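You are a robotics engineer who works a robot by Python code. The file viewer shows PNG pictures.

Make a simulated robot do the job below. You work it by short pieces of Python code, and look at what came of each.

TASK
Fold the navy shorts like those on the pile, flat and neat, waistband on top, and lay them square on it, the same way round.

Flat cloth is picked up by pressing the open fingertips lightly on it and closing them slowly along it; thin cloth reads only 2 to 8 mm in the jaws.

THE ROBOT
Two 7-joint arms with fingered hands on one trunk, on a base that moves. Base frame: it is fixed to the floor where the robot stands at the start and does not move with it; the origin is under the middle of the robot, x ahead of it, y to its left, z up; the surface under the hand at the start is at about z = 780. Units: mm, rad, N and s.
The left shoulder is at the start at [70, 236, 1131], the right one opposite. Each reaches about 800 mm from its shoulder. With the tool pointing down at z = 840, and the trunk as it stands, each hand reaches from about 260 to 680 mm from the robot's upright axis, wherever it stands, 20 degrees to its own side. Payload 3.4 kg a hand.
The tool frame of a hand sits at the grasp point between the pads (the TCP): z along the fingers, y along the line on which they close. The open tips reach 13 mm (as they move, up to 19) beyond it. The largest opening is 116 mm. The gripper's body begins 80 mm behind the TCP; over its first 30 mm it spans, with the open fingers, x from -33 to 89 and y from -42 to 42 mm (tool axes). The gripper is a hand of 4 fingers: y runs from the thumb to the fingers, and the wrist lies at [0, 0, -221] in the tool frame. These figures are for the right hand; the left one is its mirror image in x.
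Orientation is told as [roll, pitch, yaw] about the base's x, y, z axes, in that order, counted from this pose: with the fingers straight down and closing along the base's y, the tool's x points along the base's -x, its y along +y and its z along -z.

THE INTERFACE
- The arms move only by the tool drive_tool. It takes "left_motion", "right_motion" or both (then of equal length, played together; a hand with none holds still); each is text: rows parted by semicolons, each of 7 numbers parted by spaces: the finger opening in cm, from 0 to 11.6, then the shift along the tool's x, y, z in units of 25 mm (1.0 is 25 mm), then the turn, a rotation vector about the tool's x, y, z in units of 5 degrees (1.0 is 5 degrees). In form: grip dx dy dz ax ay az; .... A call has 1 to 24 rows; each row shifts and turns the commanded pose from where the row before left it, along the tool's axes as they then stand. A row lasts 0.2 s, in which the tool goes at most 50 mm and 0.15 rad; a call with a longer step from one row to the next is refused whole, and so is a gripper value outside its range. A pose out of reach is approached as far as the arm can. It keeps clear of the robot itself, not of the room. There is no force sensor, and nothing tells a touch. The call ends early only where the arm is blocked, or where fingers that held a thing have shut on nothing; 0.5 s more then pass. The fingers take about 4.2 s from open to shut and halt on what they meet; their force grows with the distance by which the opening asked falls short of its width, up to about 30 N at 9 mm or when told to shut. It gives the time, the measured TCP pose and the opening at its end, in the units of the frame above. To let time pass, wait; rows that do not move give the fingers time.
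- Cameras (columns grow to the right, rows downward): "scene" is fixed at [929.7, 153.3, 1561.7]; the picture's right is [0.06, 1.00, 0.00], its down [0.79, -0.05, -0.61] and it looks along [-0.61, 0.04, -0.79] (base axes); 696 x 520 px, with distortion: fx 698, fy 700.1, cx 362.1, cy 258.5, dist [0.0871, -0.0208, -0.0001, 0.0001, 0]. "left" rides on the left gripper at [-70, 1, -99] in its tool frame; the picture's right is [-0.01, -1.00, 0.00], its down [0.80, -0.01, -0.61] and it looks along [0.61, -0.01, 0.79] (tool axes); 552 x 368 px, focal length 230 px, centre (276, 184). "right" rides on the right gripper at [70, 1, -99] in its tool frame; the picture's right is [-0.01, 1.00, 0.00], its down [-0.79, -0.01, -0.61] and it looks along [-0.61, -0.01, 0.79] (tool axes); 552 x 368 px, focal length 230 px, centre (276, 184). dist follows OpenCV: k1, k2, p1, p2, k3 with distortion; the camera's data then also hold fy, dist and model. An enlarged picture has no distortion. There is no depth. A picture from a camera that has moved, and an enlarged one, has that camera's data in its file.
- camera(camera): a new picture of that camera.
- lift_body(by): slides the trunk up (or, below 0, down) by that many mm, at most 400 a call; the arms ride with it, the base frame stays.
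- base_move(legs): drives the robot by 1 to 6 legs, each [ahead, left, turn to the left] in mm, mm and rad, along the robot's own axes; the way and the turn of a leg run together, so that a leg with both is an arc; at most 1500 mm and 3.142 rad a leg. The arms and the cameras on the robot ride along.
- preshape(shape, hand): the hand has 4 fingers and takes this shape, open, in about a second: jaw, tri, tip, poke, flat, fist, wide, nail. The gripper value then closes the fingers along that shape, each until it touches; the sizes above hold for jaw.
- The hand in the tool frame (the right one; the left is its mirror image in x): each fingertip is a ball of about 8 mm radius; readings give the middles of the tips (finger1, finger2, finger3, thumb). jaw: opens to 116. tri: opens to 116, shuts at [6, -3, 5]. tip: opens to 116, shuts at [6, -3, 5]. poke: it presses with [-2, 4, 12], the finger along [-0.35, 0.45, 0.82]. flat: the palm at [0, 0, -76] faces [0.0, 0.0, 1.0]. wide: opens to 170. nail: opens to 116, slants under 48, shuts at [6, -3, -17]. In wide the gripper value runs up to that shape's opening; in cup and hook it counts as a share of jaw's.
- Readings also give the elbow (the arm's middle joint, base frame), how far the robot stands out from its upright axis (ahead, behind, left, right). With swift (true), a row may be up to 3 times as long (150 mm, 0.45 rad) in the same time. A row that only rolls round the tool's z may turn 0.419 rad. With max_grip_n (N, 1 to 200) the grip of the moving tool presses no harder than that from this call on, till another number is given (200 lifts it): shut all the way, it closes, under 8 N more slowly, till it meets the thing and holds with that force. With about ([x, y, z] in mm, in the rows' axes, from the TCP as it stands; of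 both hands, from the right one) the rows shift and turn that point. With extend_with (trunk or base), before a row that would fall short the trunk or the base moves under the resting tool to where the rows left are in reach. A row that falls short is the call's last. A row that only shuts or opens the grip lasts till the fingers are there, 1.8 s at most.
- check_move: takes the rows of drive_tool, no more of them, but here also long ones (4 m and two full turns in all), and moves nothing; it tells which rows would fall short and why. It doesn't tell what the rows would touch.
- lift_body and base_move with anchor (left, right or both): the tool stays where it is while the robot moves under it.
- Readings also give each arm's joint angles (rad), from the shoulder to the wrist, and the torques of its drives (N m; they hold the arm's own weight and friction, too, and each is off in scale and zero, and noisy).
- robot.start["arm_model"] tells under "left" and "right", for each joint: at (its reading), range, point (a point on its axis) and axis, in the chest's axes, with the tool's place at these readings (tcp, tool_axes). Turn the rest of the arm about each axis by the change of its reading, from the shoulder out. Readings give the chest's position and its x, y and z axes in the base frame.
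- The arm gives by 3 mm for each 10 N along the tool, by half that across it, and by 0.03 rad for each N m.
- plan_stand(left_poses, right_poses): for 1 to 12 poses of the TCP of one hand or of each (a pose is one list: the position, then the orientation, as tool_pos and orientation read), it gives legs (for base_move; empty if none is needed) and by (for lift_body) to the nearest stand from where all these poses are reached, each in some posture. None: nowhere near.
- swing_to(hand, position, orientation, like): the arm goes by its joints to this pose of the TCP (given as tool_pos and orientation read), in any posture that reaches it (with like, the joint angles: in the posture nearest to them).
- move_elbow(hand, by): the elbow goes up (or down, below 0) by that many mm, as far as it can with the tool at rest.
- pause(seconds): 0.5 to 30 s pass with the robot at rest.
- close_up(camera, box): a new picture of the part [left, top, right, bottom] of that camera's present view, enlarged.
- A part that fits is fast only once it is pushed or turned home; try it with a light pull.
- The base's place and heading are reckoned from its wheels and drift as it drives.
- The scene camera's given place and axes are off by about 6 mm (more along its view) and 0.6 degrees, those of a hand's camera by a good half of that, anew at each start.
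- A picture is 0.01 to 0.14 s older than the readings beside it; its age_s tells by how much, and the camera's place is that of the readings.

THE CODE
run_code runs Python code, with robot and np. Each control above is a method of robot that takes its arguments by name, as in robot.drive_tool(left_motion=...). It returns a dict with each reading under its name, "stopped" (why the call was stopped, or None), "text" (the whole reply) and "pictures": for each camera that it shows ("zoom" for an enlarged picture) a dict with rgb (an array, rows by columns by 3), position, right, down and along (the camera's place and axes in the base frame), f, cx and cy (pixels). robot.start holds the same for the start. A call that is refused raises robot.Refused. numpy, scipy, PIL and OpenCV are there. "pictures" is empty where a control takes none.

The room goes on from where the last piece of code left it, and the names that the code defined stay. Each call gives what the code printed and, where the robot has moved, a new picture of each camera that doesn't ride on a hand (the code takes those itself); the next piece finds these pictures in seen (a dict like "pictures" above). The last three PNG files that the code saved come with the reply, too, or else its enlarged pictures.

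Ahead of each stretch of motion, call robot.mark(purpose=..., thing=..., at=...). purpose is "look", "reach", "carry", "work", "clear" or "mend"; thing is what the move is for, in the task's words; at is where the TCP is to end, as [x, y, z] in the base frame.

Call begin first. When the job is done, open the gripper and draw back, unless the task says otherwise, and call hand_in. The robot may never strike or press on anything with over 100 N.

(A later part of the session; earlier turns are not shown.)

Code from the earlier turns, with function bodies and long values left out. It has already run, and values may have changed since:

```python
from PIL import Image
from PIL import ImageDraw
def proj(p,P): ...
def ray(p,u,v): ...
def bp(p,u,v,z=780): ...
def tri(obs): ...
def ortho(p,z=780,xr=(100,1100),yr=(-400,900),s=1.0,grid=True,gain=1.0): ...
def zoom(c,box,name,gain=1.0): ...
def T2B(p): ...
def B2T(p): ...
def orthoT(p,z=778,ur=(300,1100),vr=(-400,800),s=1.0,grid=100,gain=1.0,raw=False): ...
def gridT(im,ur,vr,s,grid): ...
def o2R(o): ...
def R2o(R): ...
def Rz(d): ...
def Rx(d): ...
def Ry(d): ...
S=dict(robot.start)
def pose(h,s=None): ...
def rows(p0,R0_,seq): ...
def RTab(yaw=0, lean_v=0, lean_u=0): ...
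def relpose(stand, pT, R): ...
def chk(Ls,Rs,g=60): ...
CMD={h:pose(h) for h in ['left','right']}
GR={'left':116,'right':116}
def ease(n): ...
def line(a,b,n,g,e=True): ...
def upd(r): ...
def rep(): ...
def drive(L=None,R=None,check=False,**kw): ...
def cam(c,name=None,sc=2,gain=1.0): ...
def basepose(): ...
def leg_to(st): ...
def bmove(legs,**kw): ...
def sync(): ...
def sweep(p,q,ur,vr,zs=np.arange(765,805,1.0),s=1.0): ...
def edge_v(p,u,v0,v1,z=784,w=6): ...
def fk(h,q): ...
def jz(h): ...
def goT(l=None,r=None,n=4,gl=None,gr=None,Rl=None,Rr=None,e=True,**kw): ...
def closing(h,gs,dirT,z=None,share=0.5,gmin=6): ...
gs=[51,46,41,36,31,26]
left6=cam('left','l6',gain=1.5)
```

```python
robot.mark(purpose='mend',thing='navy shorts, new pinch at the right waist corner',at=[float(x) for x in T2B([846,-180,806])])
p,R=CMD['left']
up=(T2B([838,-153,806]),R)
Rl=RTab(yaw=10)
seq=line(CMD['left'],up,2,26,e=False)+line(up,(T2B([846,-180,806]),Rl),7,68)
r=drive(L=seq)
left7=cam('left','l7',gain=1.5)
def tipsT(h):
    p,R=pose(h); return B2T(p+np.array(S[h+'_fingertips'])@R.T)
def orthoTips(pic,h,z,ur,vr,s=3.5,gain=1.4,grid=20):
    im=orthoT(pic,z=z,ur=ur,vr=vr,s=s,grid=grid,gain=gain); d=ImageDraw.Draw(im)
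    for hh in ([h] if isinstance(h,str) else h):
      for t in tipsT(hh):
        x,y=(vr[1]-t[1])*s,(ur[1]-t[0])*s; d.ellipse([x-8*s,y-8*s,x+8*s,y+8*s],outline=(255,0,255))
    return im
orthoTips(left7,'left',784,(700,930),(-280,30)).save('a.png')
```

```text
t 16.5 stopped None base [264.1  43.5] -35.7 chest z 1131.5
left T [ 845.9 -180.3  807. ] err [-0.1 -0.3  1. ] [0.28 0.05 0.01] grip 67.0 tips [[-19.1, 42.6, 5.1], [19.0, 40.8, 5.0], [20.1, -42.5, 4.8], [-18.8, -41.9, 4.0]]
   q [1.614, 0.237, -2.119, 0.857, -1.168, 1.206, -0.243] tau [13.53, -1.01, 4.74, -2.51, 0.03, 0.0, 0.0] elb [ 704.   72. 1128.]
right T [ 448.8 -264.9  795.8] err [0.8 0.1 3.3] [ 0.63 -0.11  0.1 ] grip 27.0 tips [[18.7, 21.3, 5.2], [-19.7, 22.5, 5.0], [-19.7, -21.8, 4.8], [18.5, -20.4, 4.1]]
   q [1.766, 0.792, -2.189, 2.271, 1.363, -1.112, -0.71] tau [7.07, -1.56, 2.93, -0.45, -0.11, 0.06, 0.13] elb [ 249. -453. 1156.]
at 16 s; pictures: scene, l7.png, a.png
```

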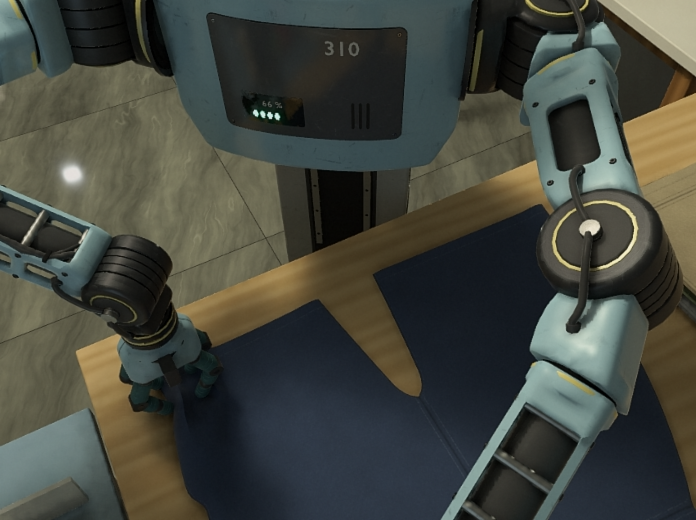

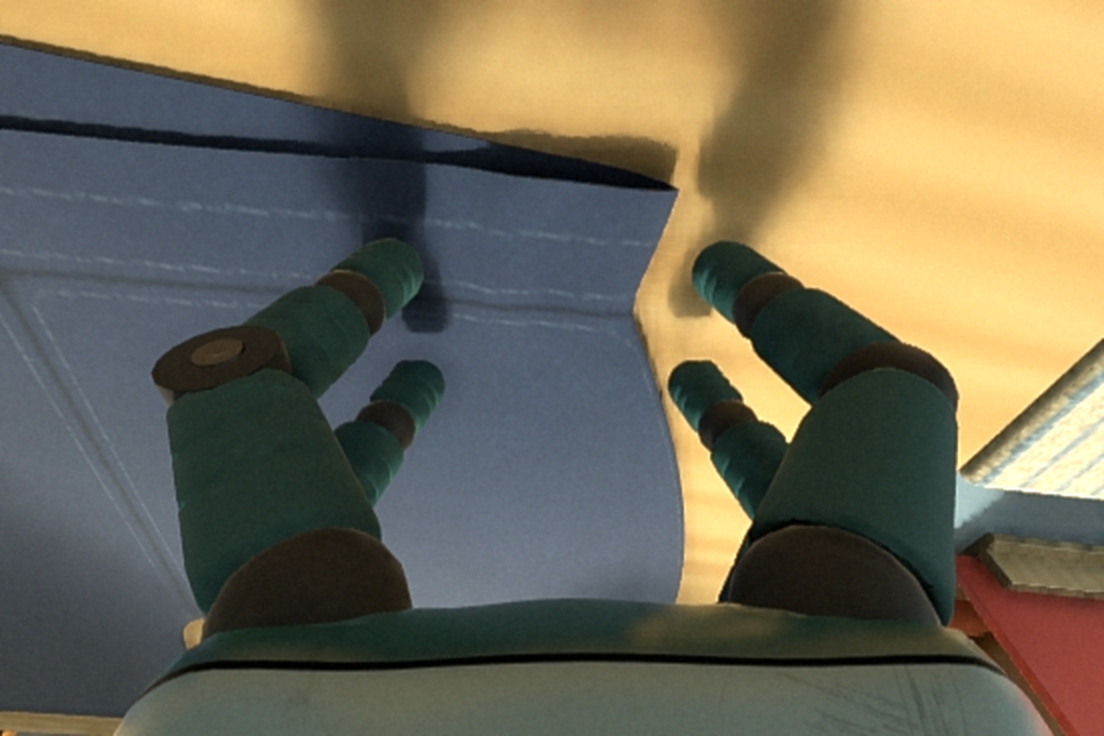

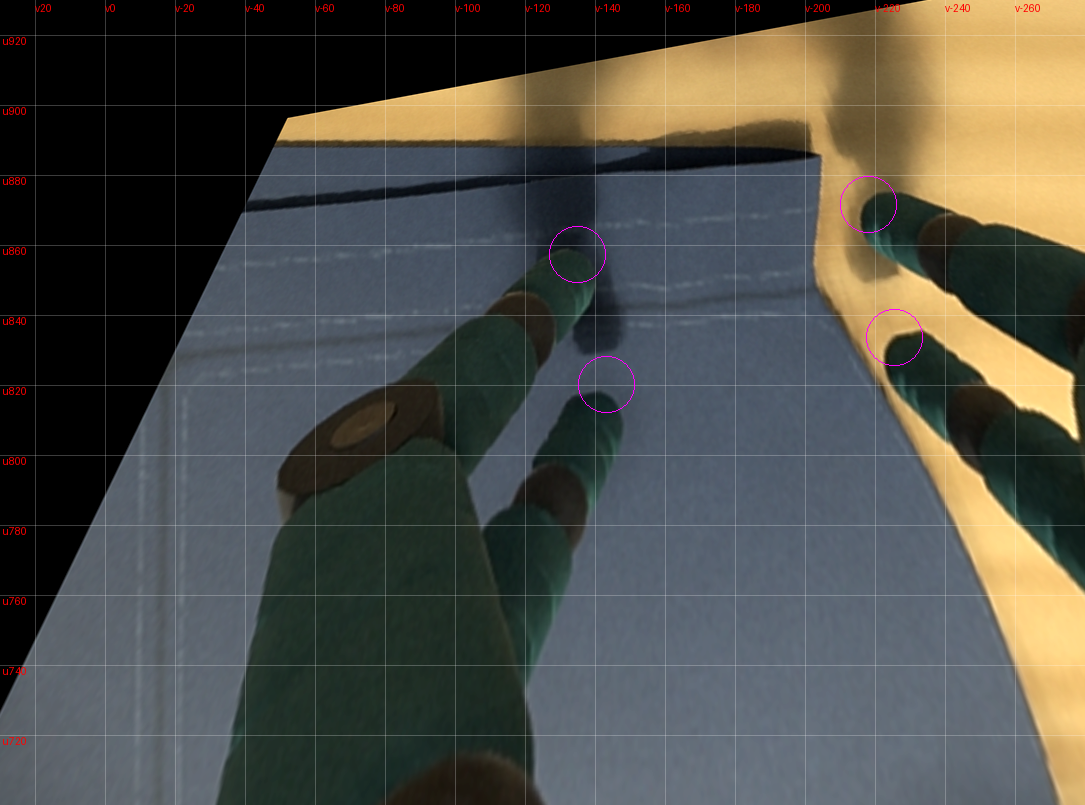

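```python
Rl=RTab(yaw=10,lean_v=-2)
robot.mark(purpose='reach',thing='navy shorts, pinch the right waist corner',at=[float(x) for x in T2B([840,-147,791])])
dn=line(CMD['left'],(T2B([845,-177,791]),Rl),3,68)
dirL=np.array([-np.sin(np.radians(10)),np.cos(np.radians(10)),0])
p=dn[-1][0]
gs=[68,63,58,53,48,43,38,33]
sh=[2.0,4.5,7,9.5,12,14.5,16.5,17.5]
seq=dn+[(p+T2B(dirL)*s,Rl,g) for g,s in zip(gs,sh)]
r=drive(L=seq)
left8=cam('left','l8',gain=1.6)
```

```text
t 19.9 stopped None base [264.1  43.5] -35.7 chest z 1132.1
left T [ 842.  -159.5  792.8] err [0.  0.3 1.8] [-0.18 -0.09  0.01] grip 17.8 tips [[-18.4, 9.1, 2.5], [18.6, 10.1, 1.5], [19.5, -12.2, 1.8], [-18.9, -13.9, 3.7]]
   q [1.635, 0.279, -2.189, 0.955, -1.157, 1.161, -0.211] tau [12.65, -0.77, 3.7, -2.59, -0.08, 0.13, 0.09] elb [ 709.   83. 1133.]
right T [ 448.8 -264.4  795.8] err [0.8 0.6 3.3] [0.63 0.   0.1 ] grip 26.6 tips [[18.8, 21.1, 5.4], [-18.7, 21.5, 5.7], [-19.7, -21.8, 4.8], [18.5, -20.4, 4.1]]
   q [1.765, 0.791, -2.189, 2.269, 1.363, -1.11, -0.71] tau [6.92, -1.19, 2.77, -1.21, -0.32, -0.22, 0.1] elb [ 250. -453. 1156.]
at 20 s; pictures: scene, l8.png
```

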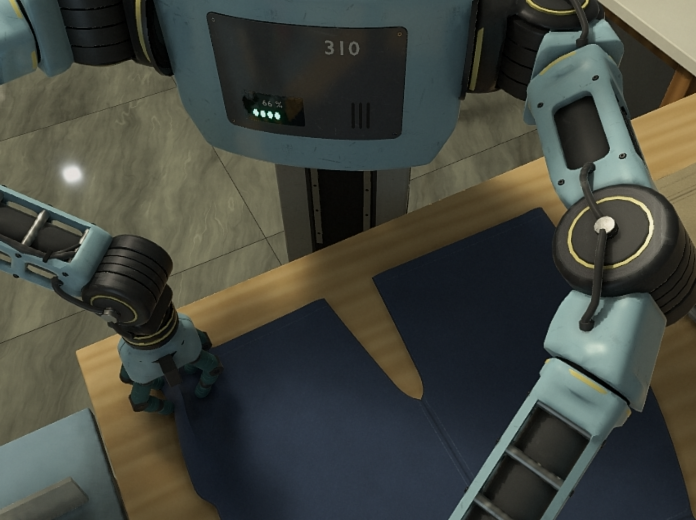

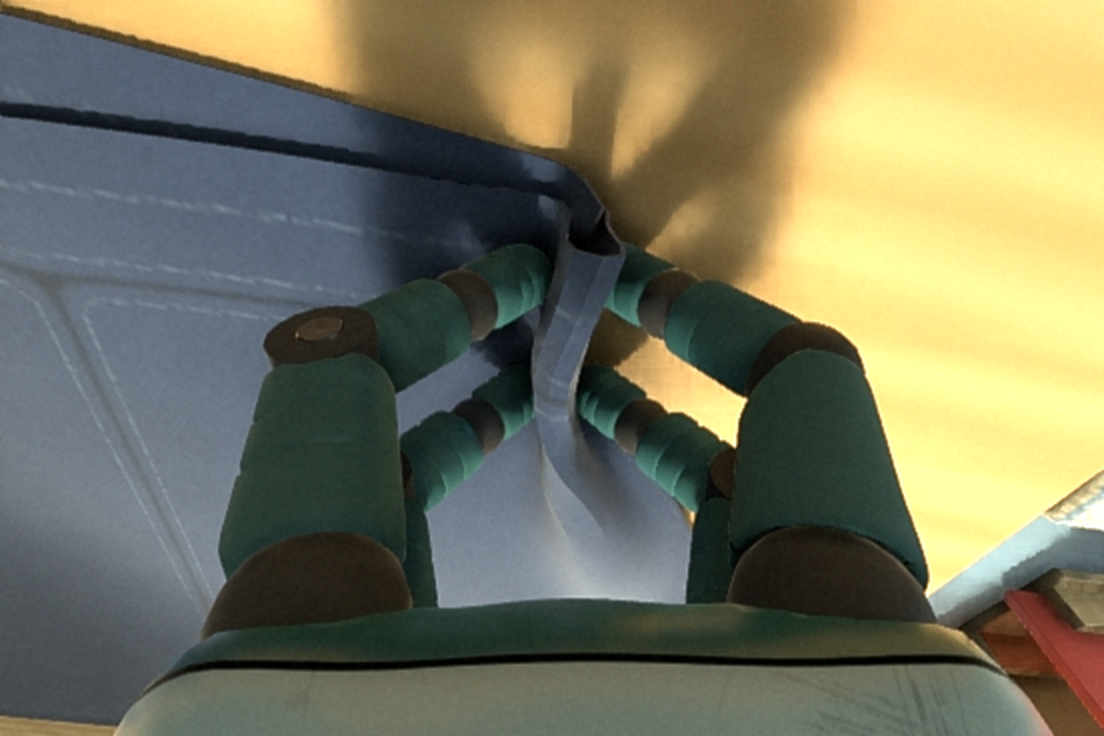

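```python
robot.mark(purpose='reach',thing='navy shorts, pinch the right side edge',at=[float(x) for x in T2B([448,-257,793])])
pL,RL=CMD['left']; pR,RR=CMD['right']
gs=[21,16,11,5,0,0]
sh=[3.5,6,8,9,9,9]
sR=[(pR+T2B([0,s,0.5]),RR,g) for g,s in zip(gs,sh)]
sL=[(pL+T2B([0,0,1.0]),RL,g) for g in [21,16,11,5,0,0]]
r=drive(sL,sR)
left9=cam('left','l9',gain=1.6); z12=zoom('right',[170,60,410,260],'z12',2.0)
```

```text
t 21.6 stopped None base [264.1  43.5] -35.7 chest z 1132.1
left T [ 841.4 -160.   794.2] err [-0.5 -0.2  2.2] [-0.07 -0.07  0.13] grip 11.8 tips [[-19.0, 8.0, 2.2], [18.7, 8.7, 1.6], [19.4, -9.1, 2.4], [-18.8, -10.2, 1.3]]
   q [1.639, 0.279, -2.189, 0.958, -1.157, 1.164, -0.208] tau [12.1, -0.88, 4.0, -2.52, -0.09, -0.37, 0.01] elb [ 709.   83. 1134.]
right T [ 448.5 -256.3  793.8] err [ 0.5 -0.3  0.8] [0.23 0.   0.1 ] grip 16.6 tips [[18.8, 5.1, 0.0], [-18.2, 9.1, 0.9], [-18.9, -8.1, 1.0], [17.4, -10.2, 1.3]]
   q [1.752, 0.759, -2.182, 2.274, 1.347, -1.115, -0.667] tau [8.2, -1.58, 4.12, -0.17, 0.08, 0.31, 0.03] elb [ 259. -451. 1155.]
z12 (368, 552, 3) {'position': array([451.5, -71.7, 892.3]), 'right': array([-0.4144,  0.9101,  0.0051]), 'down': array([0.7246, 0.3266, 0.6068]), 'along': array([ 0.5506,  0.2552, -0.7949]), 'f': 422.8, 'cx': 250.2, 'cy': 228.2, 'age_s': 0.055}
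at 22 s; pictures: scene, l9.png, z12.png
```

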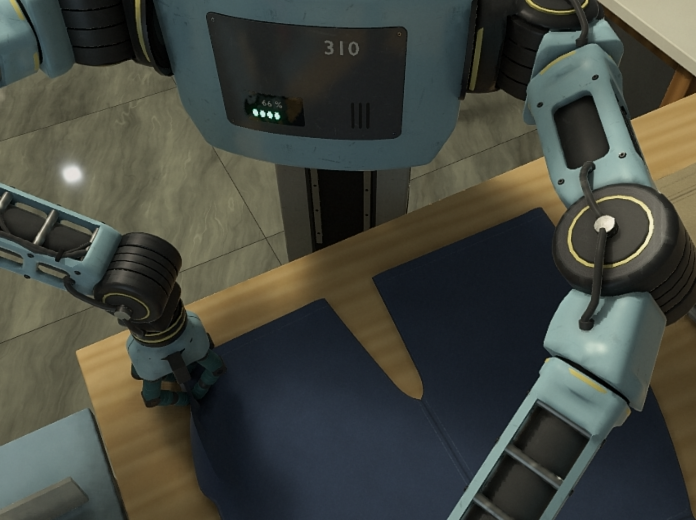

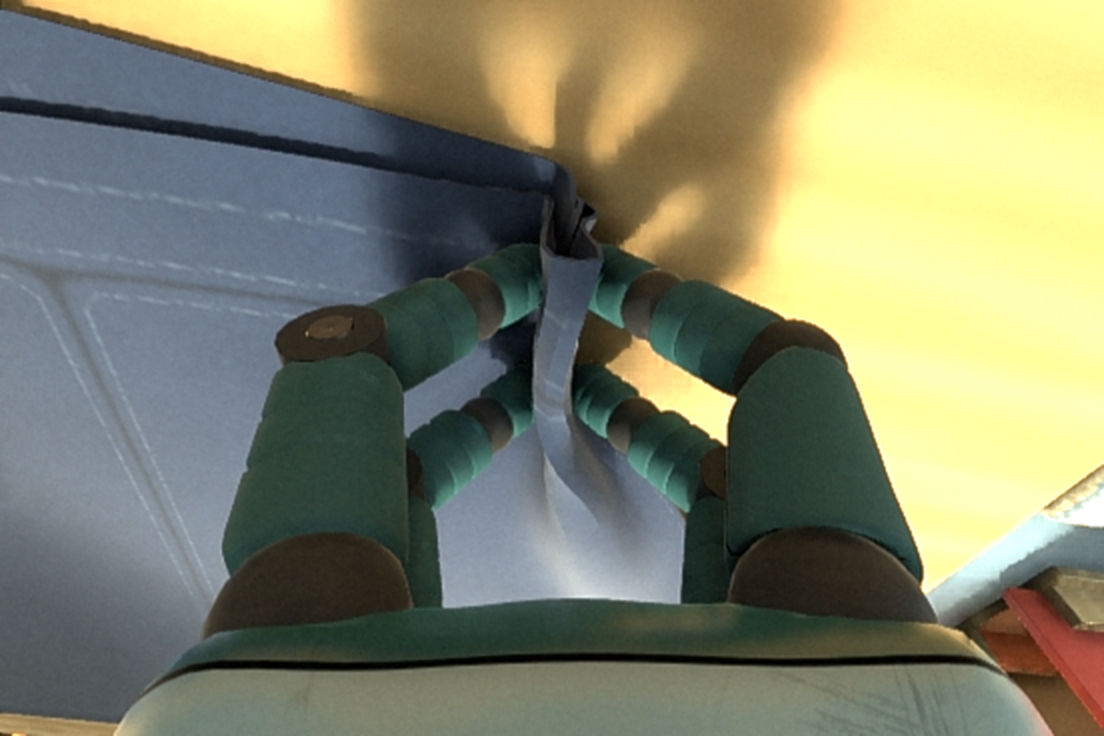

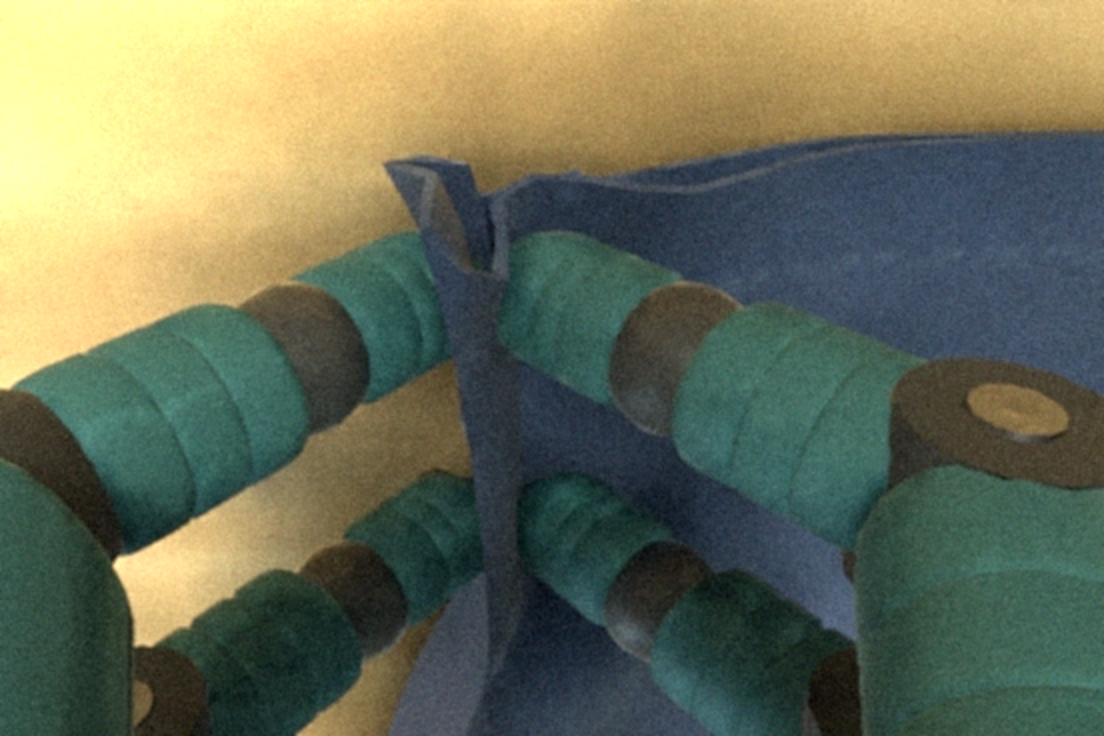

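```python
sc=cam('scene'); orthoT(sc,z=785,ur=(330,850),vr=(-400,450),s=1.5,grid=50,gain=1.5).save('a.png')
pL0=B2T(CMD['left'][0]); pR0=B2T(CMD['right'][0]); print(pL0,pR0)
vcL,vcR=-15,-5
def arcL(a):
    R=(vcL-pL0[1])-3*min(1,a/20); t=np.radians(a)
    lean=np.interp(a,[0,62,180],[-2,38,38]); yaw=np.interp(a,[0,180],[10,-12])
    return T2B([pL0[0],vcL-R*np.cos(t),pL0[2]+R*np.sin(t)]),RTab(yaw=yaw,lean_v=lean)
def arcR(a):
    R=(vcR-pR0[1])-8*min(1,a/20); t=np.radians(a)
    lean=np.interp(a,[0,62,180],[0,0,15]); yaw=np.interp(a,[0,180],[0,-3])
    return T2B([pR0[0],vcR-R*np.cos(t),pR0[2]+R*np.sin(t)]),RTab(yaw=yaw,lean_v=lean)
A1=62*ease(13)
sL=[(*arcL(a),0) for a in A1]; sR=[(*arcR(a),0) for a in A1]
print(drive(sL,sR,check=True))
for stB in [(235,330,-45),(225,350,-45),(220,330,-42),(210,330,-40),(230,370,-47)]:
    As=[62,90,120,150,175]
    Ls=[arcL(30),arcL(62)]+[relpose(stB,B2T(arcL(a)[0]),arcL(a)[1]) for a in As]
    Rs=[arcR(30),arcR(62)]+[relpose(stB,B2T(arcR(a)[0]),arcR(a)[1]) for a in As]
    print(stB,chk(Ls,Rs,0)[:400])
```

```text
[ 841.96115689 -159.76586432  792.        ] [ 448. -256.  793.]
every row is in reach
(235, 330, -45) every row is in reach
(225, 350, -45) every row is in reach
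(220, 330, -42) every row is in reach
(210, 330, -40) left hand would fall short: row 3 (row 3: the arm is stretched; short by 19.0 mm and 0.0 rad; another posture of the arm reaches the last pose; with extend_with the robot looks for a place from which the rows are in reach)
(230, 370, -47) every row is in reach
at 22 s; pictures: scene, a.png
```

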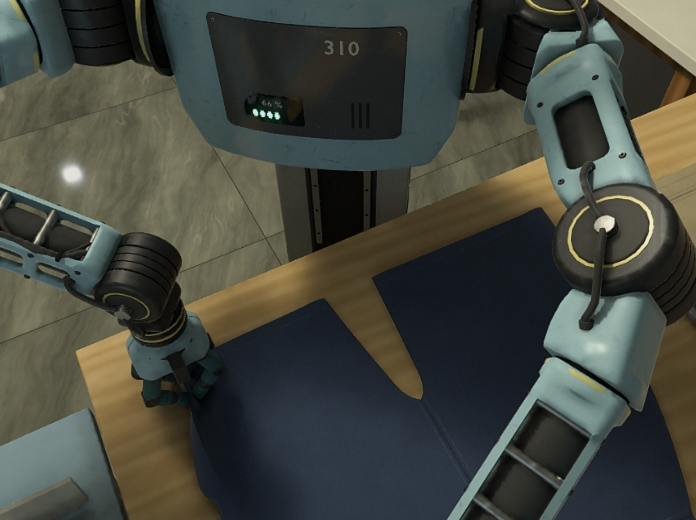

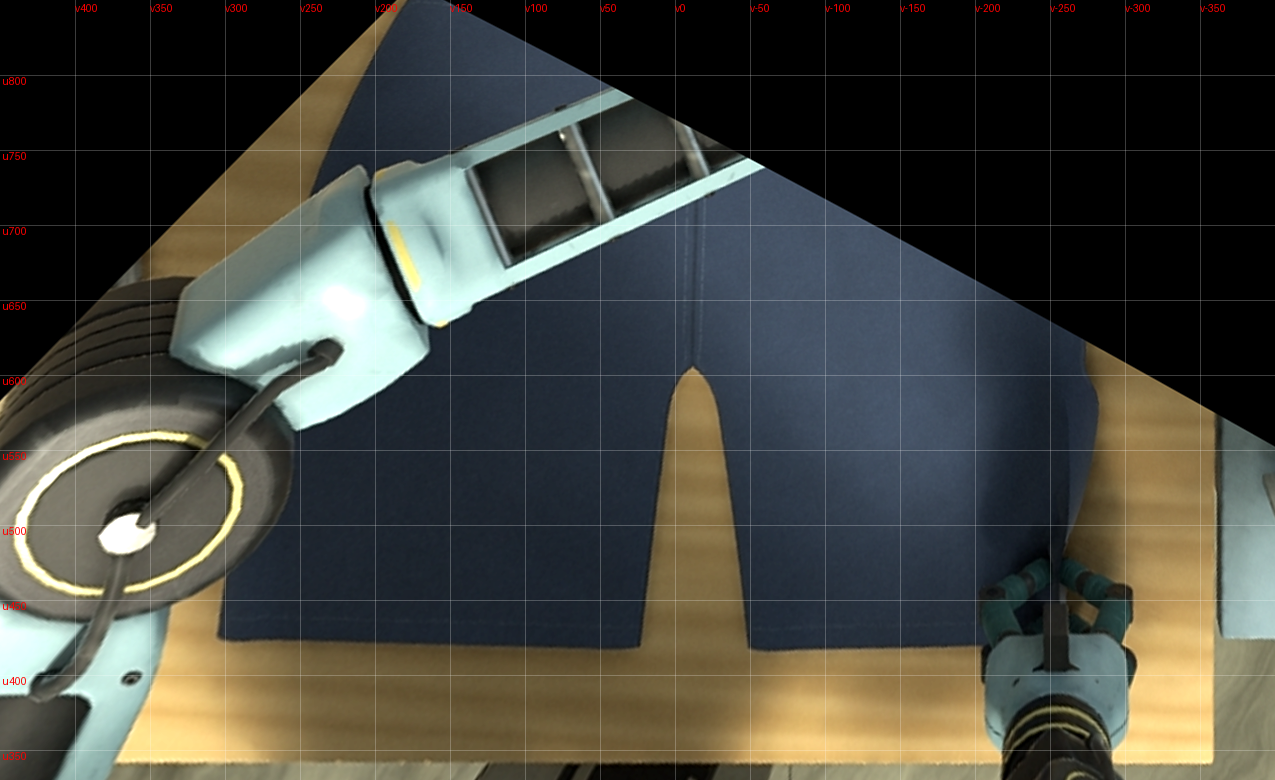

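```python
vcR=-11
sL=[(*arcL(a),0) for a in A1]; sR=[(*arcR(a),0) for a in A1]
robot.mark(purpose='work',thing='navy shorts, fold the right leg over the left',at=[float(x) for x in sL[-1][0]])
r=drive(sL,sR)
left10=cam('left','l10',gain=1.5); right10=cam('right','r10',gain=1.5)
```

```text
t 25.5 stopped None base [264.1  43.5] -35.7 chest z 1133.2
left T [841.6 -81.8 917.8] err [-0.4 -0.3  0.6] [-0.02  0.23  0.08] grip 11.5 tips [[-18.8, 7.9, 2.0], [18.7, 6.9, 1.9], [18.8, -10.2, 2.7], [-18.8, -10.2, 1.3]]
   q [1.861, 1.175, -2.04, 1.78, -1.162, 0.752, -0.513] tau [8.92, -2.89, 7.59, -0.83, 0.05, -0.84, 0.06] elb [ 703.  321. 1158.]
right T [ 448.5 -122.  1001.8] err [ 0.5  0.3 -0.5] [-0.   -0.17  0.04] grip 16.3 tips [[18.8, 5.1, 0.0], [-18.7, 9.6, 2.0], [-18.9, -8.1, 1.0], [17.4, -10.2, 1.3]]
   q [2.138, 0.449, -1.634, 2.323, 2.072, -1.368, -0.367] tau [8.19, 0.75, 5.01, -3.56, -0.06, -0.08, 0.12] elb [ 308. -390. 1271.]
at 26 s; pictures: scene, l10.png, r10.png
```

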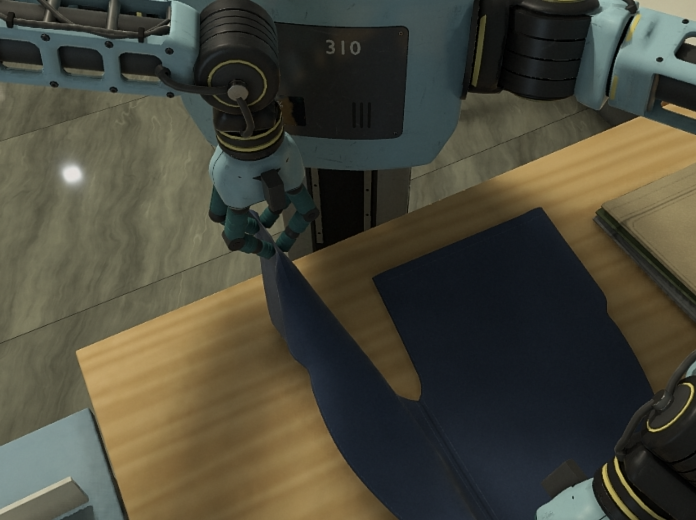

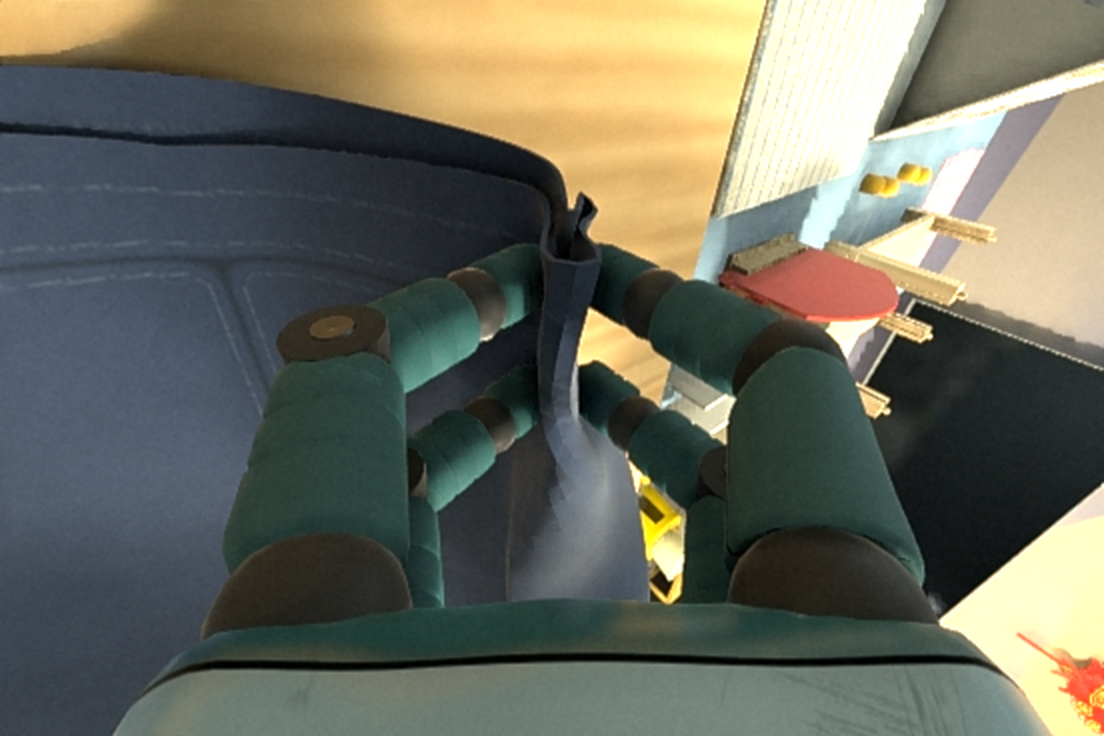

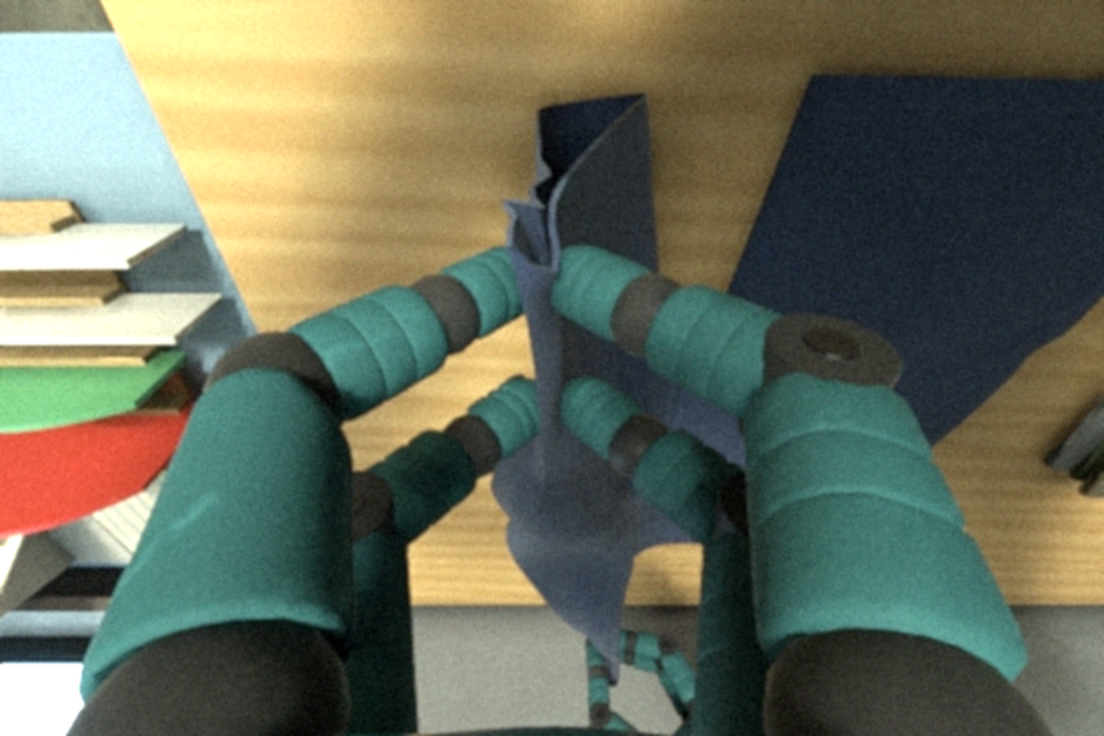

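```python
stB=(232,345,-45)
lg=leg_to(stB); print(lg)
robot.mark(purpose='work',thing='navy shorts, fold the right leg over the left',at=[float(x) for x in arcL(175)[0]])
r=bmove([lg],anchor='both')
print(r['text'][:300])
left11=cam('left','l11',gain=1.5); right11=cam('right','r11',gain=1.5)
```

```text
[-219.9, 209.3, -0.1631]
t 32.2 stopped None base [230.3 344.9] -44.7 chest z 1132.2
left T [838.6 -84.2 917.1] err [-3.4 -2.6 -0.1] [ 0.27  0.01 -0.04] grip 11.5 tips [[-18.8, 7.9, 2.0], [18.7, 6.9, 1.9], [18.8, -10.2, 2.7], [-18.8, -10.2, 1.3]]
   q [1.592, 0.284, -1.85, 0.609, -0.953, 0.864, -0.604] tau [15.6, -0.51, 4.53, -1.68, 0.09, -0.82, 0.05] elb [ 672.  309. 1130.]
right T [ 445.1 -124.6 1001.2] err [-2.9 -2.3 -1.1] [ 0.11 -0.12 -0.19] grip 16.3 tips [[18.8, 5.1, 0.0], [-18.7, 9.6, 2.0], [-18.9, -8.1, 1.0], [17.4, -10.2, 1.3]]
   q [1.969, 0.759, -1.794, 1.7, 1.861, -1.585, -1.422] tau [12.92, -1.34, 6.88, -2.1, -0.07, -0.13, 0.16] elb [ 137. -134. 1211.]
time_s: 32.2
left_tool_pos: [795.6, 278.1, 917.1]
left_orientation: [-0.658, 0.026, 0.469]
left_grip_width: 11.5
left_shape: jaw
left_fingertips: [[-18.8, 7.9, 2.0], [18.7, 6.9, 1.9], [18.8, -10.2, 2.7], [-18.8, -10.2, 1.3]]
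left_joint angles: [1.592, 0.284, -1.85, 0.609, -0.953, 0.864, -0.604]
left
at 33 s; pictures: scene, l11.png, r11.png
```

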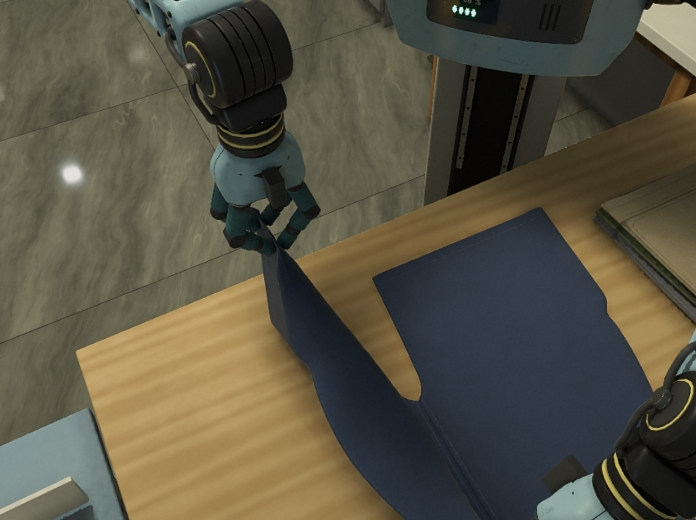

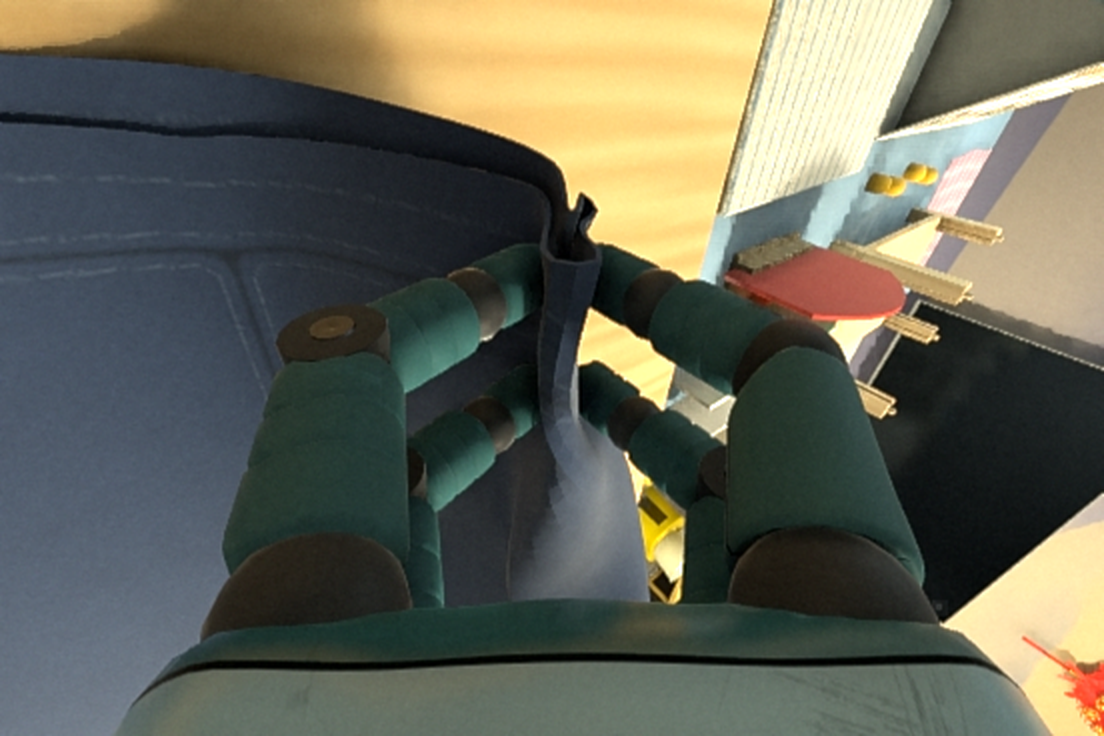

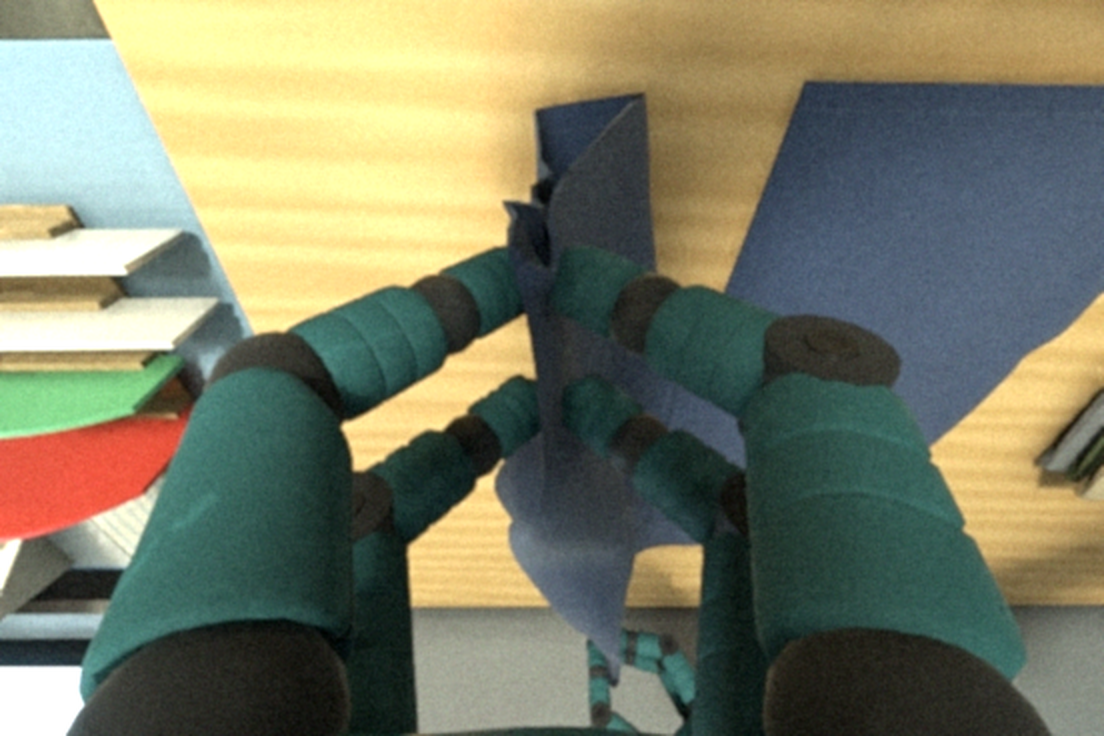

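```python
sync()
for nm,p in (('r10',right10),('r11',right11)):
    print(nm,B2T(bp(p,*( (812/2,75/2) if nm=='r10' else (804/2,82/2)),792)).round(1))
print(B2T(bp(left10,228/2,262/2,790)).round(1),B2T(bp(left11,236/2,254/2,790)).round(1))
def blend(arc,h,a0,a1,n,off):
    d0=CMD[h][0]-arc(a0)[0]; out=[]
    for t in ease(n):
        p,R=arc(a0+(a1-a0)*t); out.append((p+d0*(1-t)+T2B(off)*t,R,0))
    return out
sL=blend(arcL,'left',62,155,16,[0,-6,0]); sR=blend(arcR,'right',62,155,16,[4,-6,0])
print(drive(sL,sR,check=True))
r=drive(sL,sR)
left12=cam('left','l12',gain=1.5); right12=cam('right','r12',gain=1.5)
```

```text
r10 [410.1  27.6 792. ]
r11 [410.2  21.9 792. ]
[829.8 -23.7 790. ] [829.8 -28.8 790. ]
every row is in reach
t 36.8 stopped None base [230.4 344.7] -44.7 chest z 1132.9
left T [841.  109.  851.6] err [-1.   1.5 -0.3] [-0.18  0.3   0.33] grip 11.5 tips [[-18.8, 7.9, 2.0], [18.7, 6.9, 1.9], [18.8, -10.2, 2.7], [-18.8, -10.2, 1.3]]
   q [1.625, 1.037, -1.972, 1.501, -1.154, 0.611, -0.721] tau [10.27, -0.72, 7.62, -1.18, 0.2, -0.67, -0.07] elb [ 716.  507. 1131.]
right T [452.5 198.7 893.1] err [ 0.5  0.9 -0.1] [-0.11 -0.04  0.22] grip 16.3 tips [[18.8, 5.1, 0.0], [-18.7, 9.6, 2.0], [-18.9, -8.1, 1.0], [17.4, -10.2, 1.3]]
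   q [1.99, -0.11, -1.841, 2.016, 1.765, -1.319, -0.279] tau [8.12, 1.97, 5.56, -2.4, -0.12, -0.18, 0.09] elb [ 329.   -5. 1235.]
at 37 s; pictures: scene, l12.png, r12.png
```

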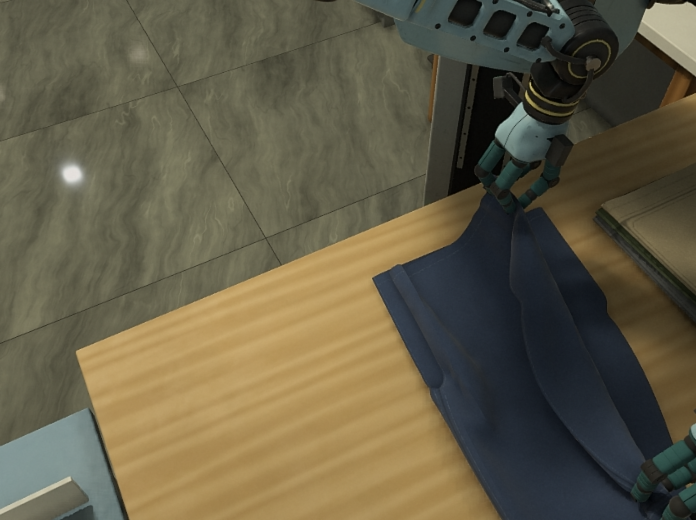

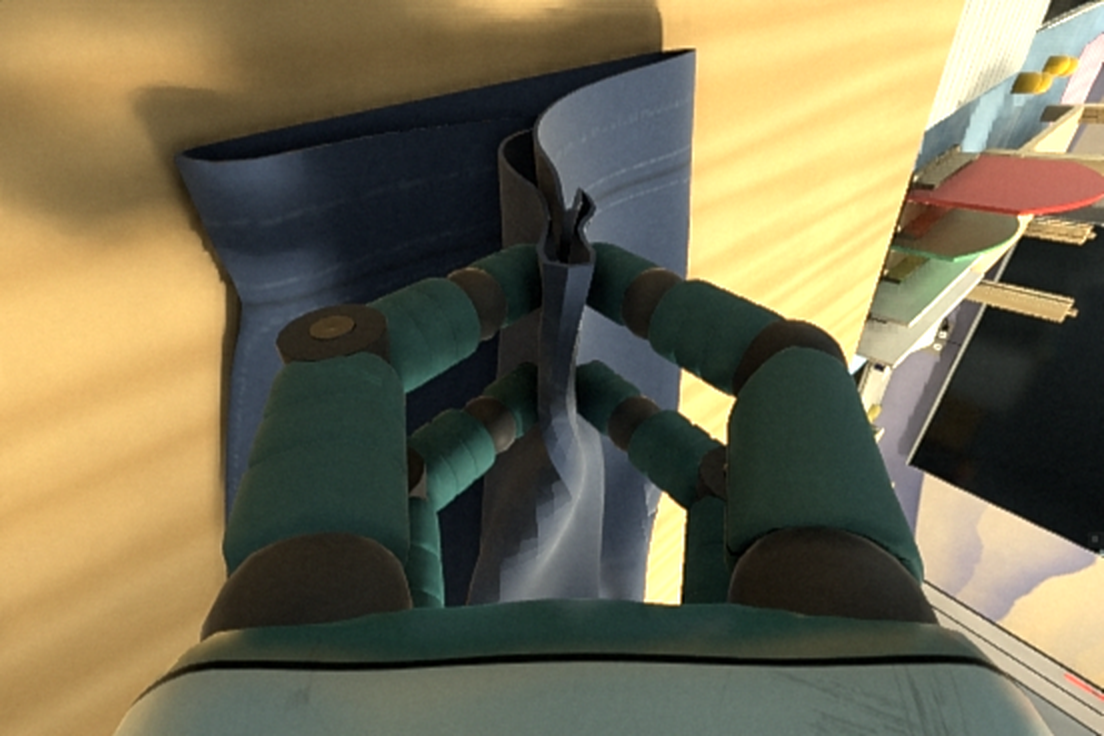

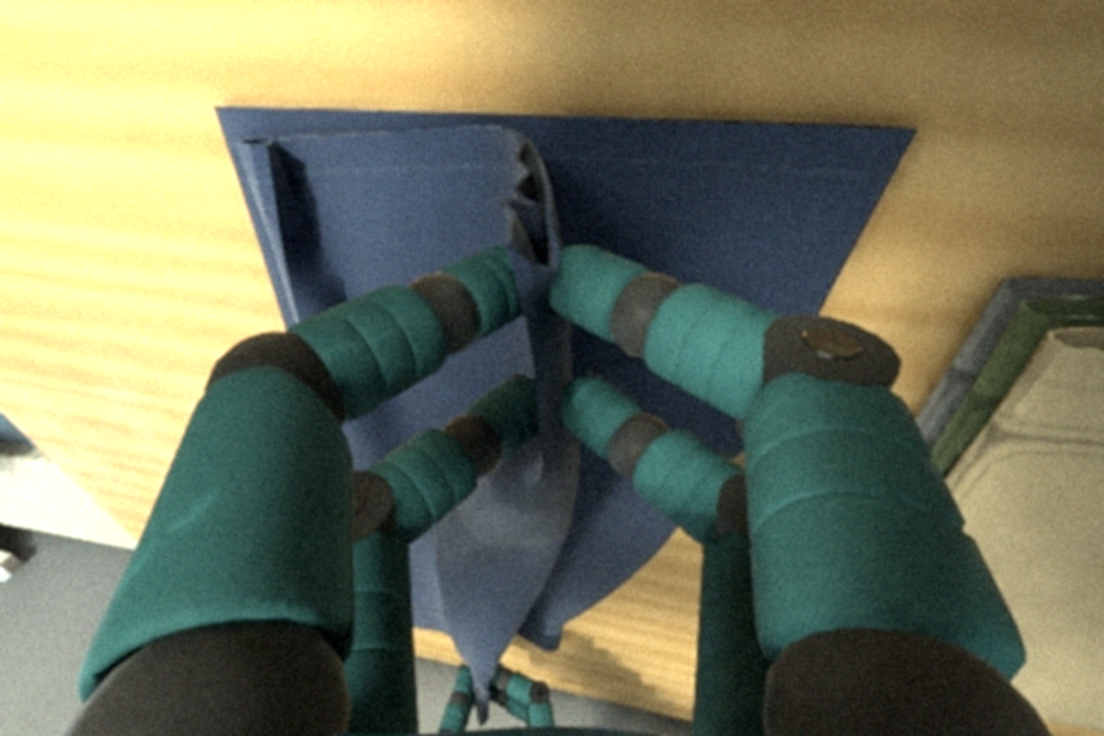

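```python
z13=zoom('scene',[360,180,696,520],'z13',2.0)
z14=zoom('right',[95,40,215,120],'z14',1.8)
sc=cam('scene')
a=orthoTips(right12,['left','right'],786,(380,930),(-80,380),s=1.6,grid=50); b=orthoTips(left12,['left','right'],786,(380,930),(-80,380),s=1.6,grid=50)
im=Image.new('RGB',(a.width*2,a.height)); im.paste(a,(0,0)); im.paste(b,(a.width,0)); im.save('a.png')
```

```text
z13 (517, 696, 3) {'position': array([ 929.7,  153.3, 1561.7]), 'right': array([0.0581, 0.9983, 0.    ]), 'down': array([ 0.793 , -0.0461, -0.6075]), 'along': array([-0.6065,  0.0353, -0.7943]), 'f': 1074.5, 'cx': 148.6, 'cy': 120.3, 'age_s': 0.043}
z14 (368, 552, 3) {'position': array([252.7, 363.7, 988.5]), 'right': array([-0.3656,  0.9079, -0.2046]), 'down': array([0.6829, 0.4111, 0.6038]), 'along': array([ 0.6324,  0.0811, -0.7704]), 'f': 1057.0, 'cx': 832.6, 'cy': 662.4, 'age_s': 0.046}
at 37 s; pictures: z13.png, z14.png, a.png
```

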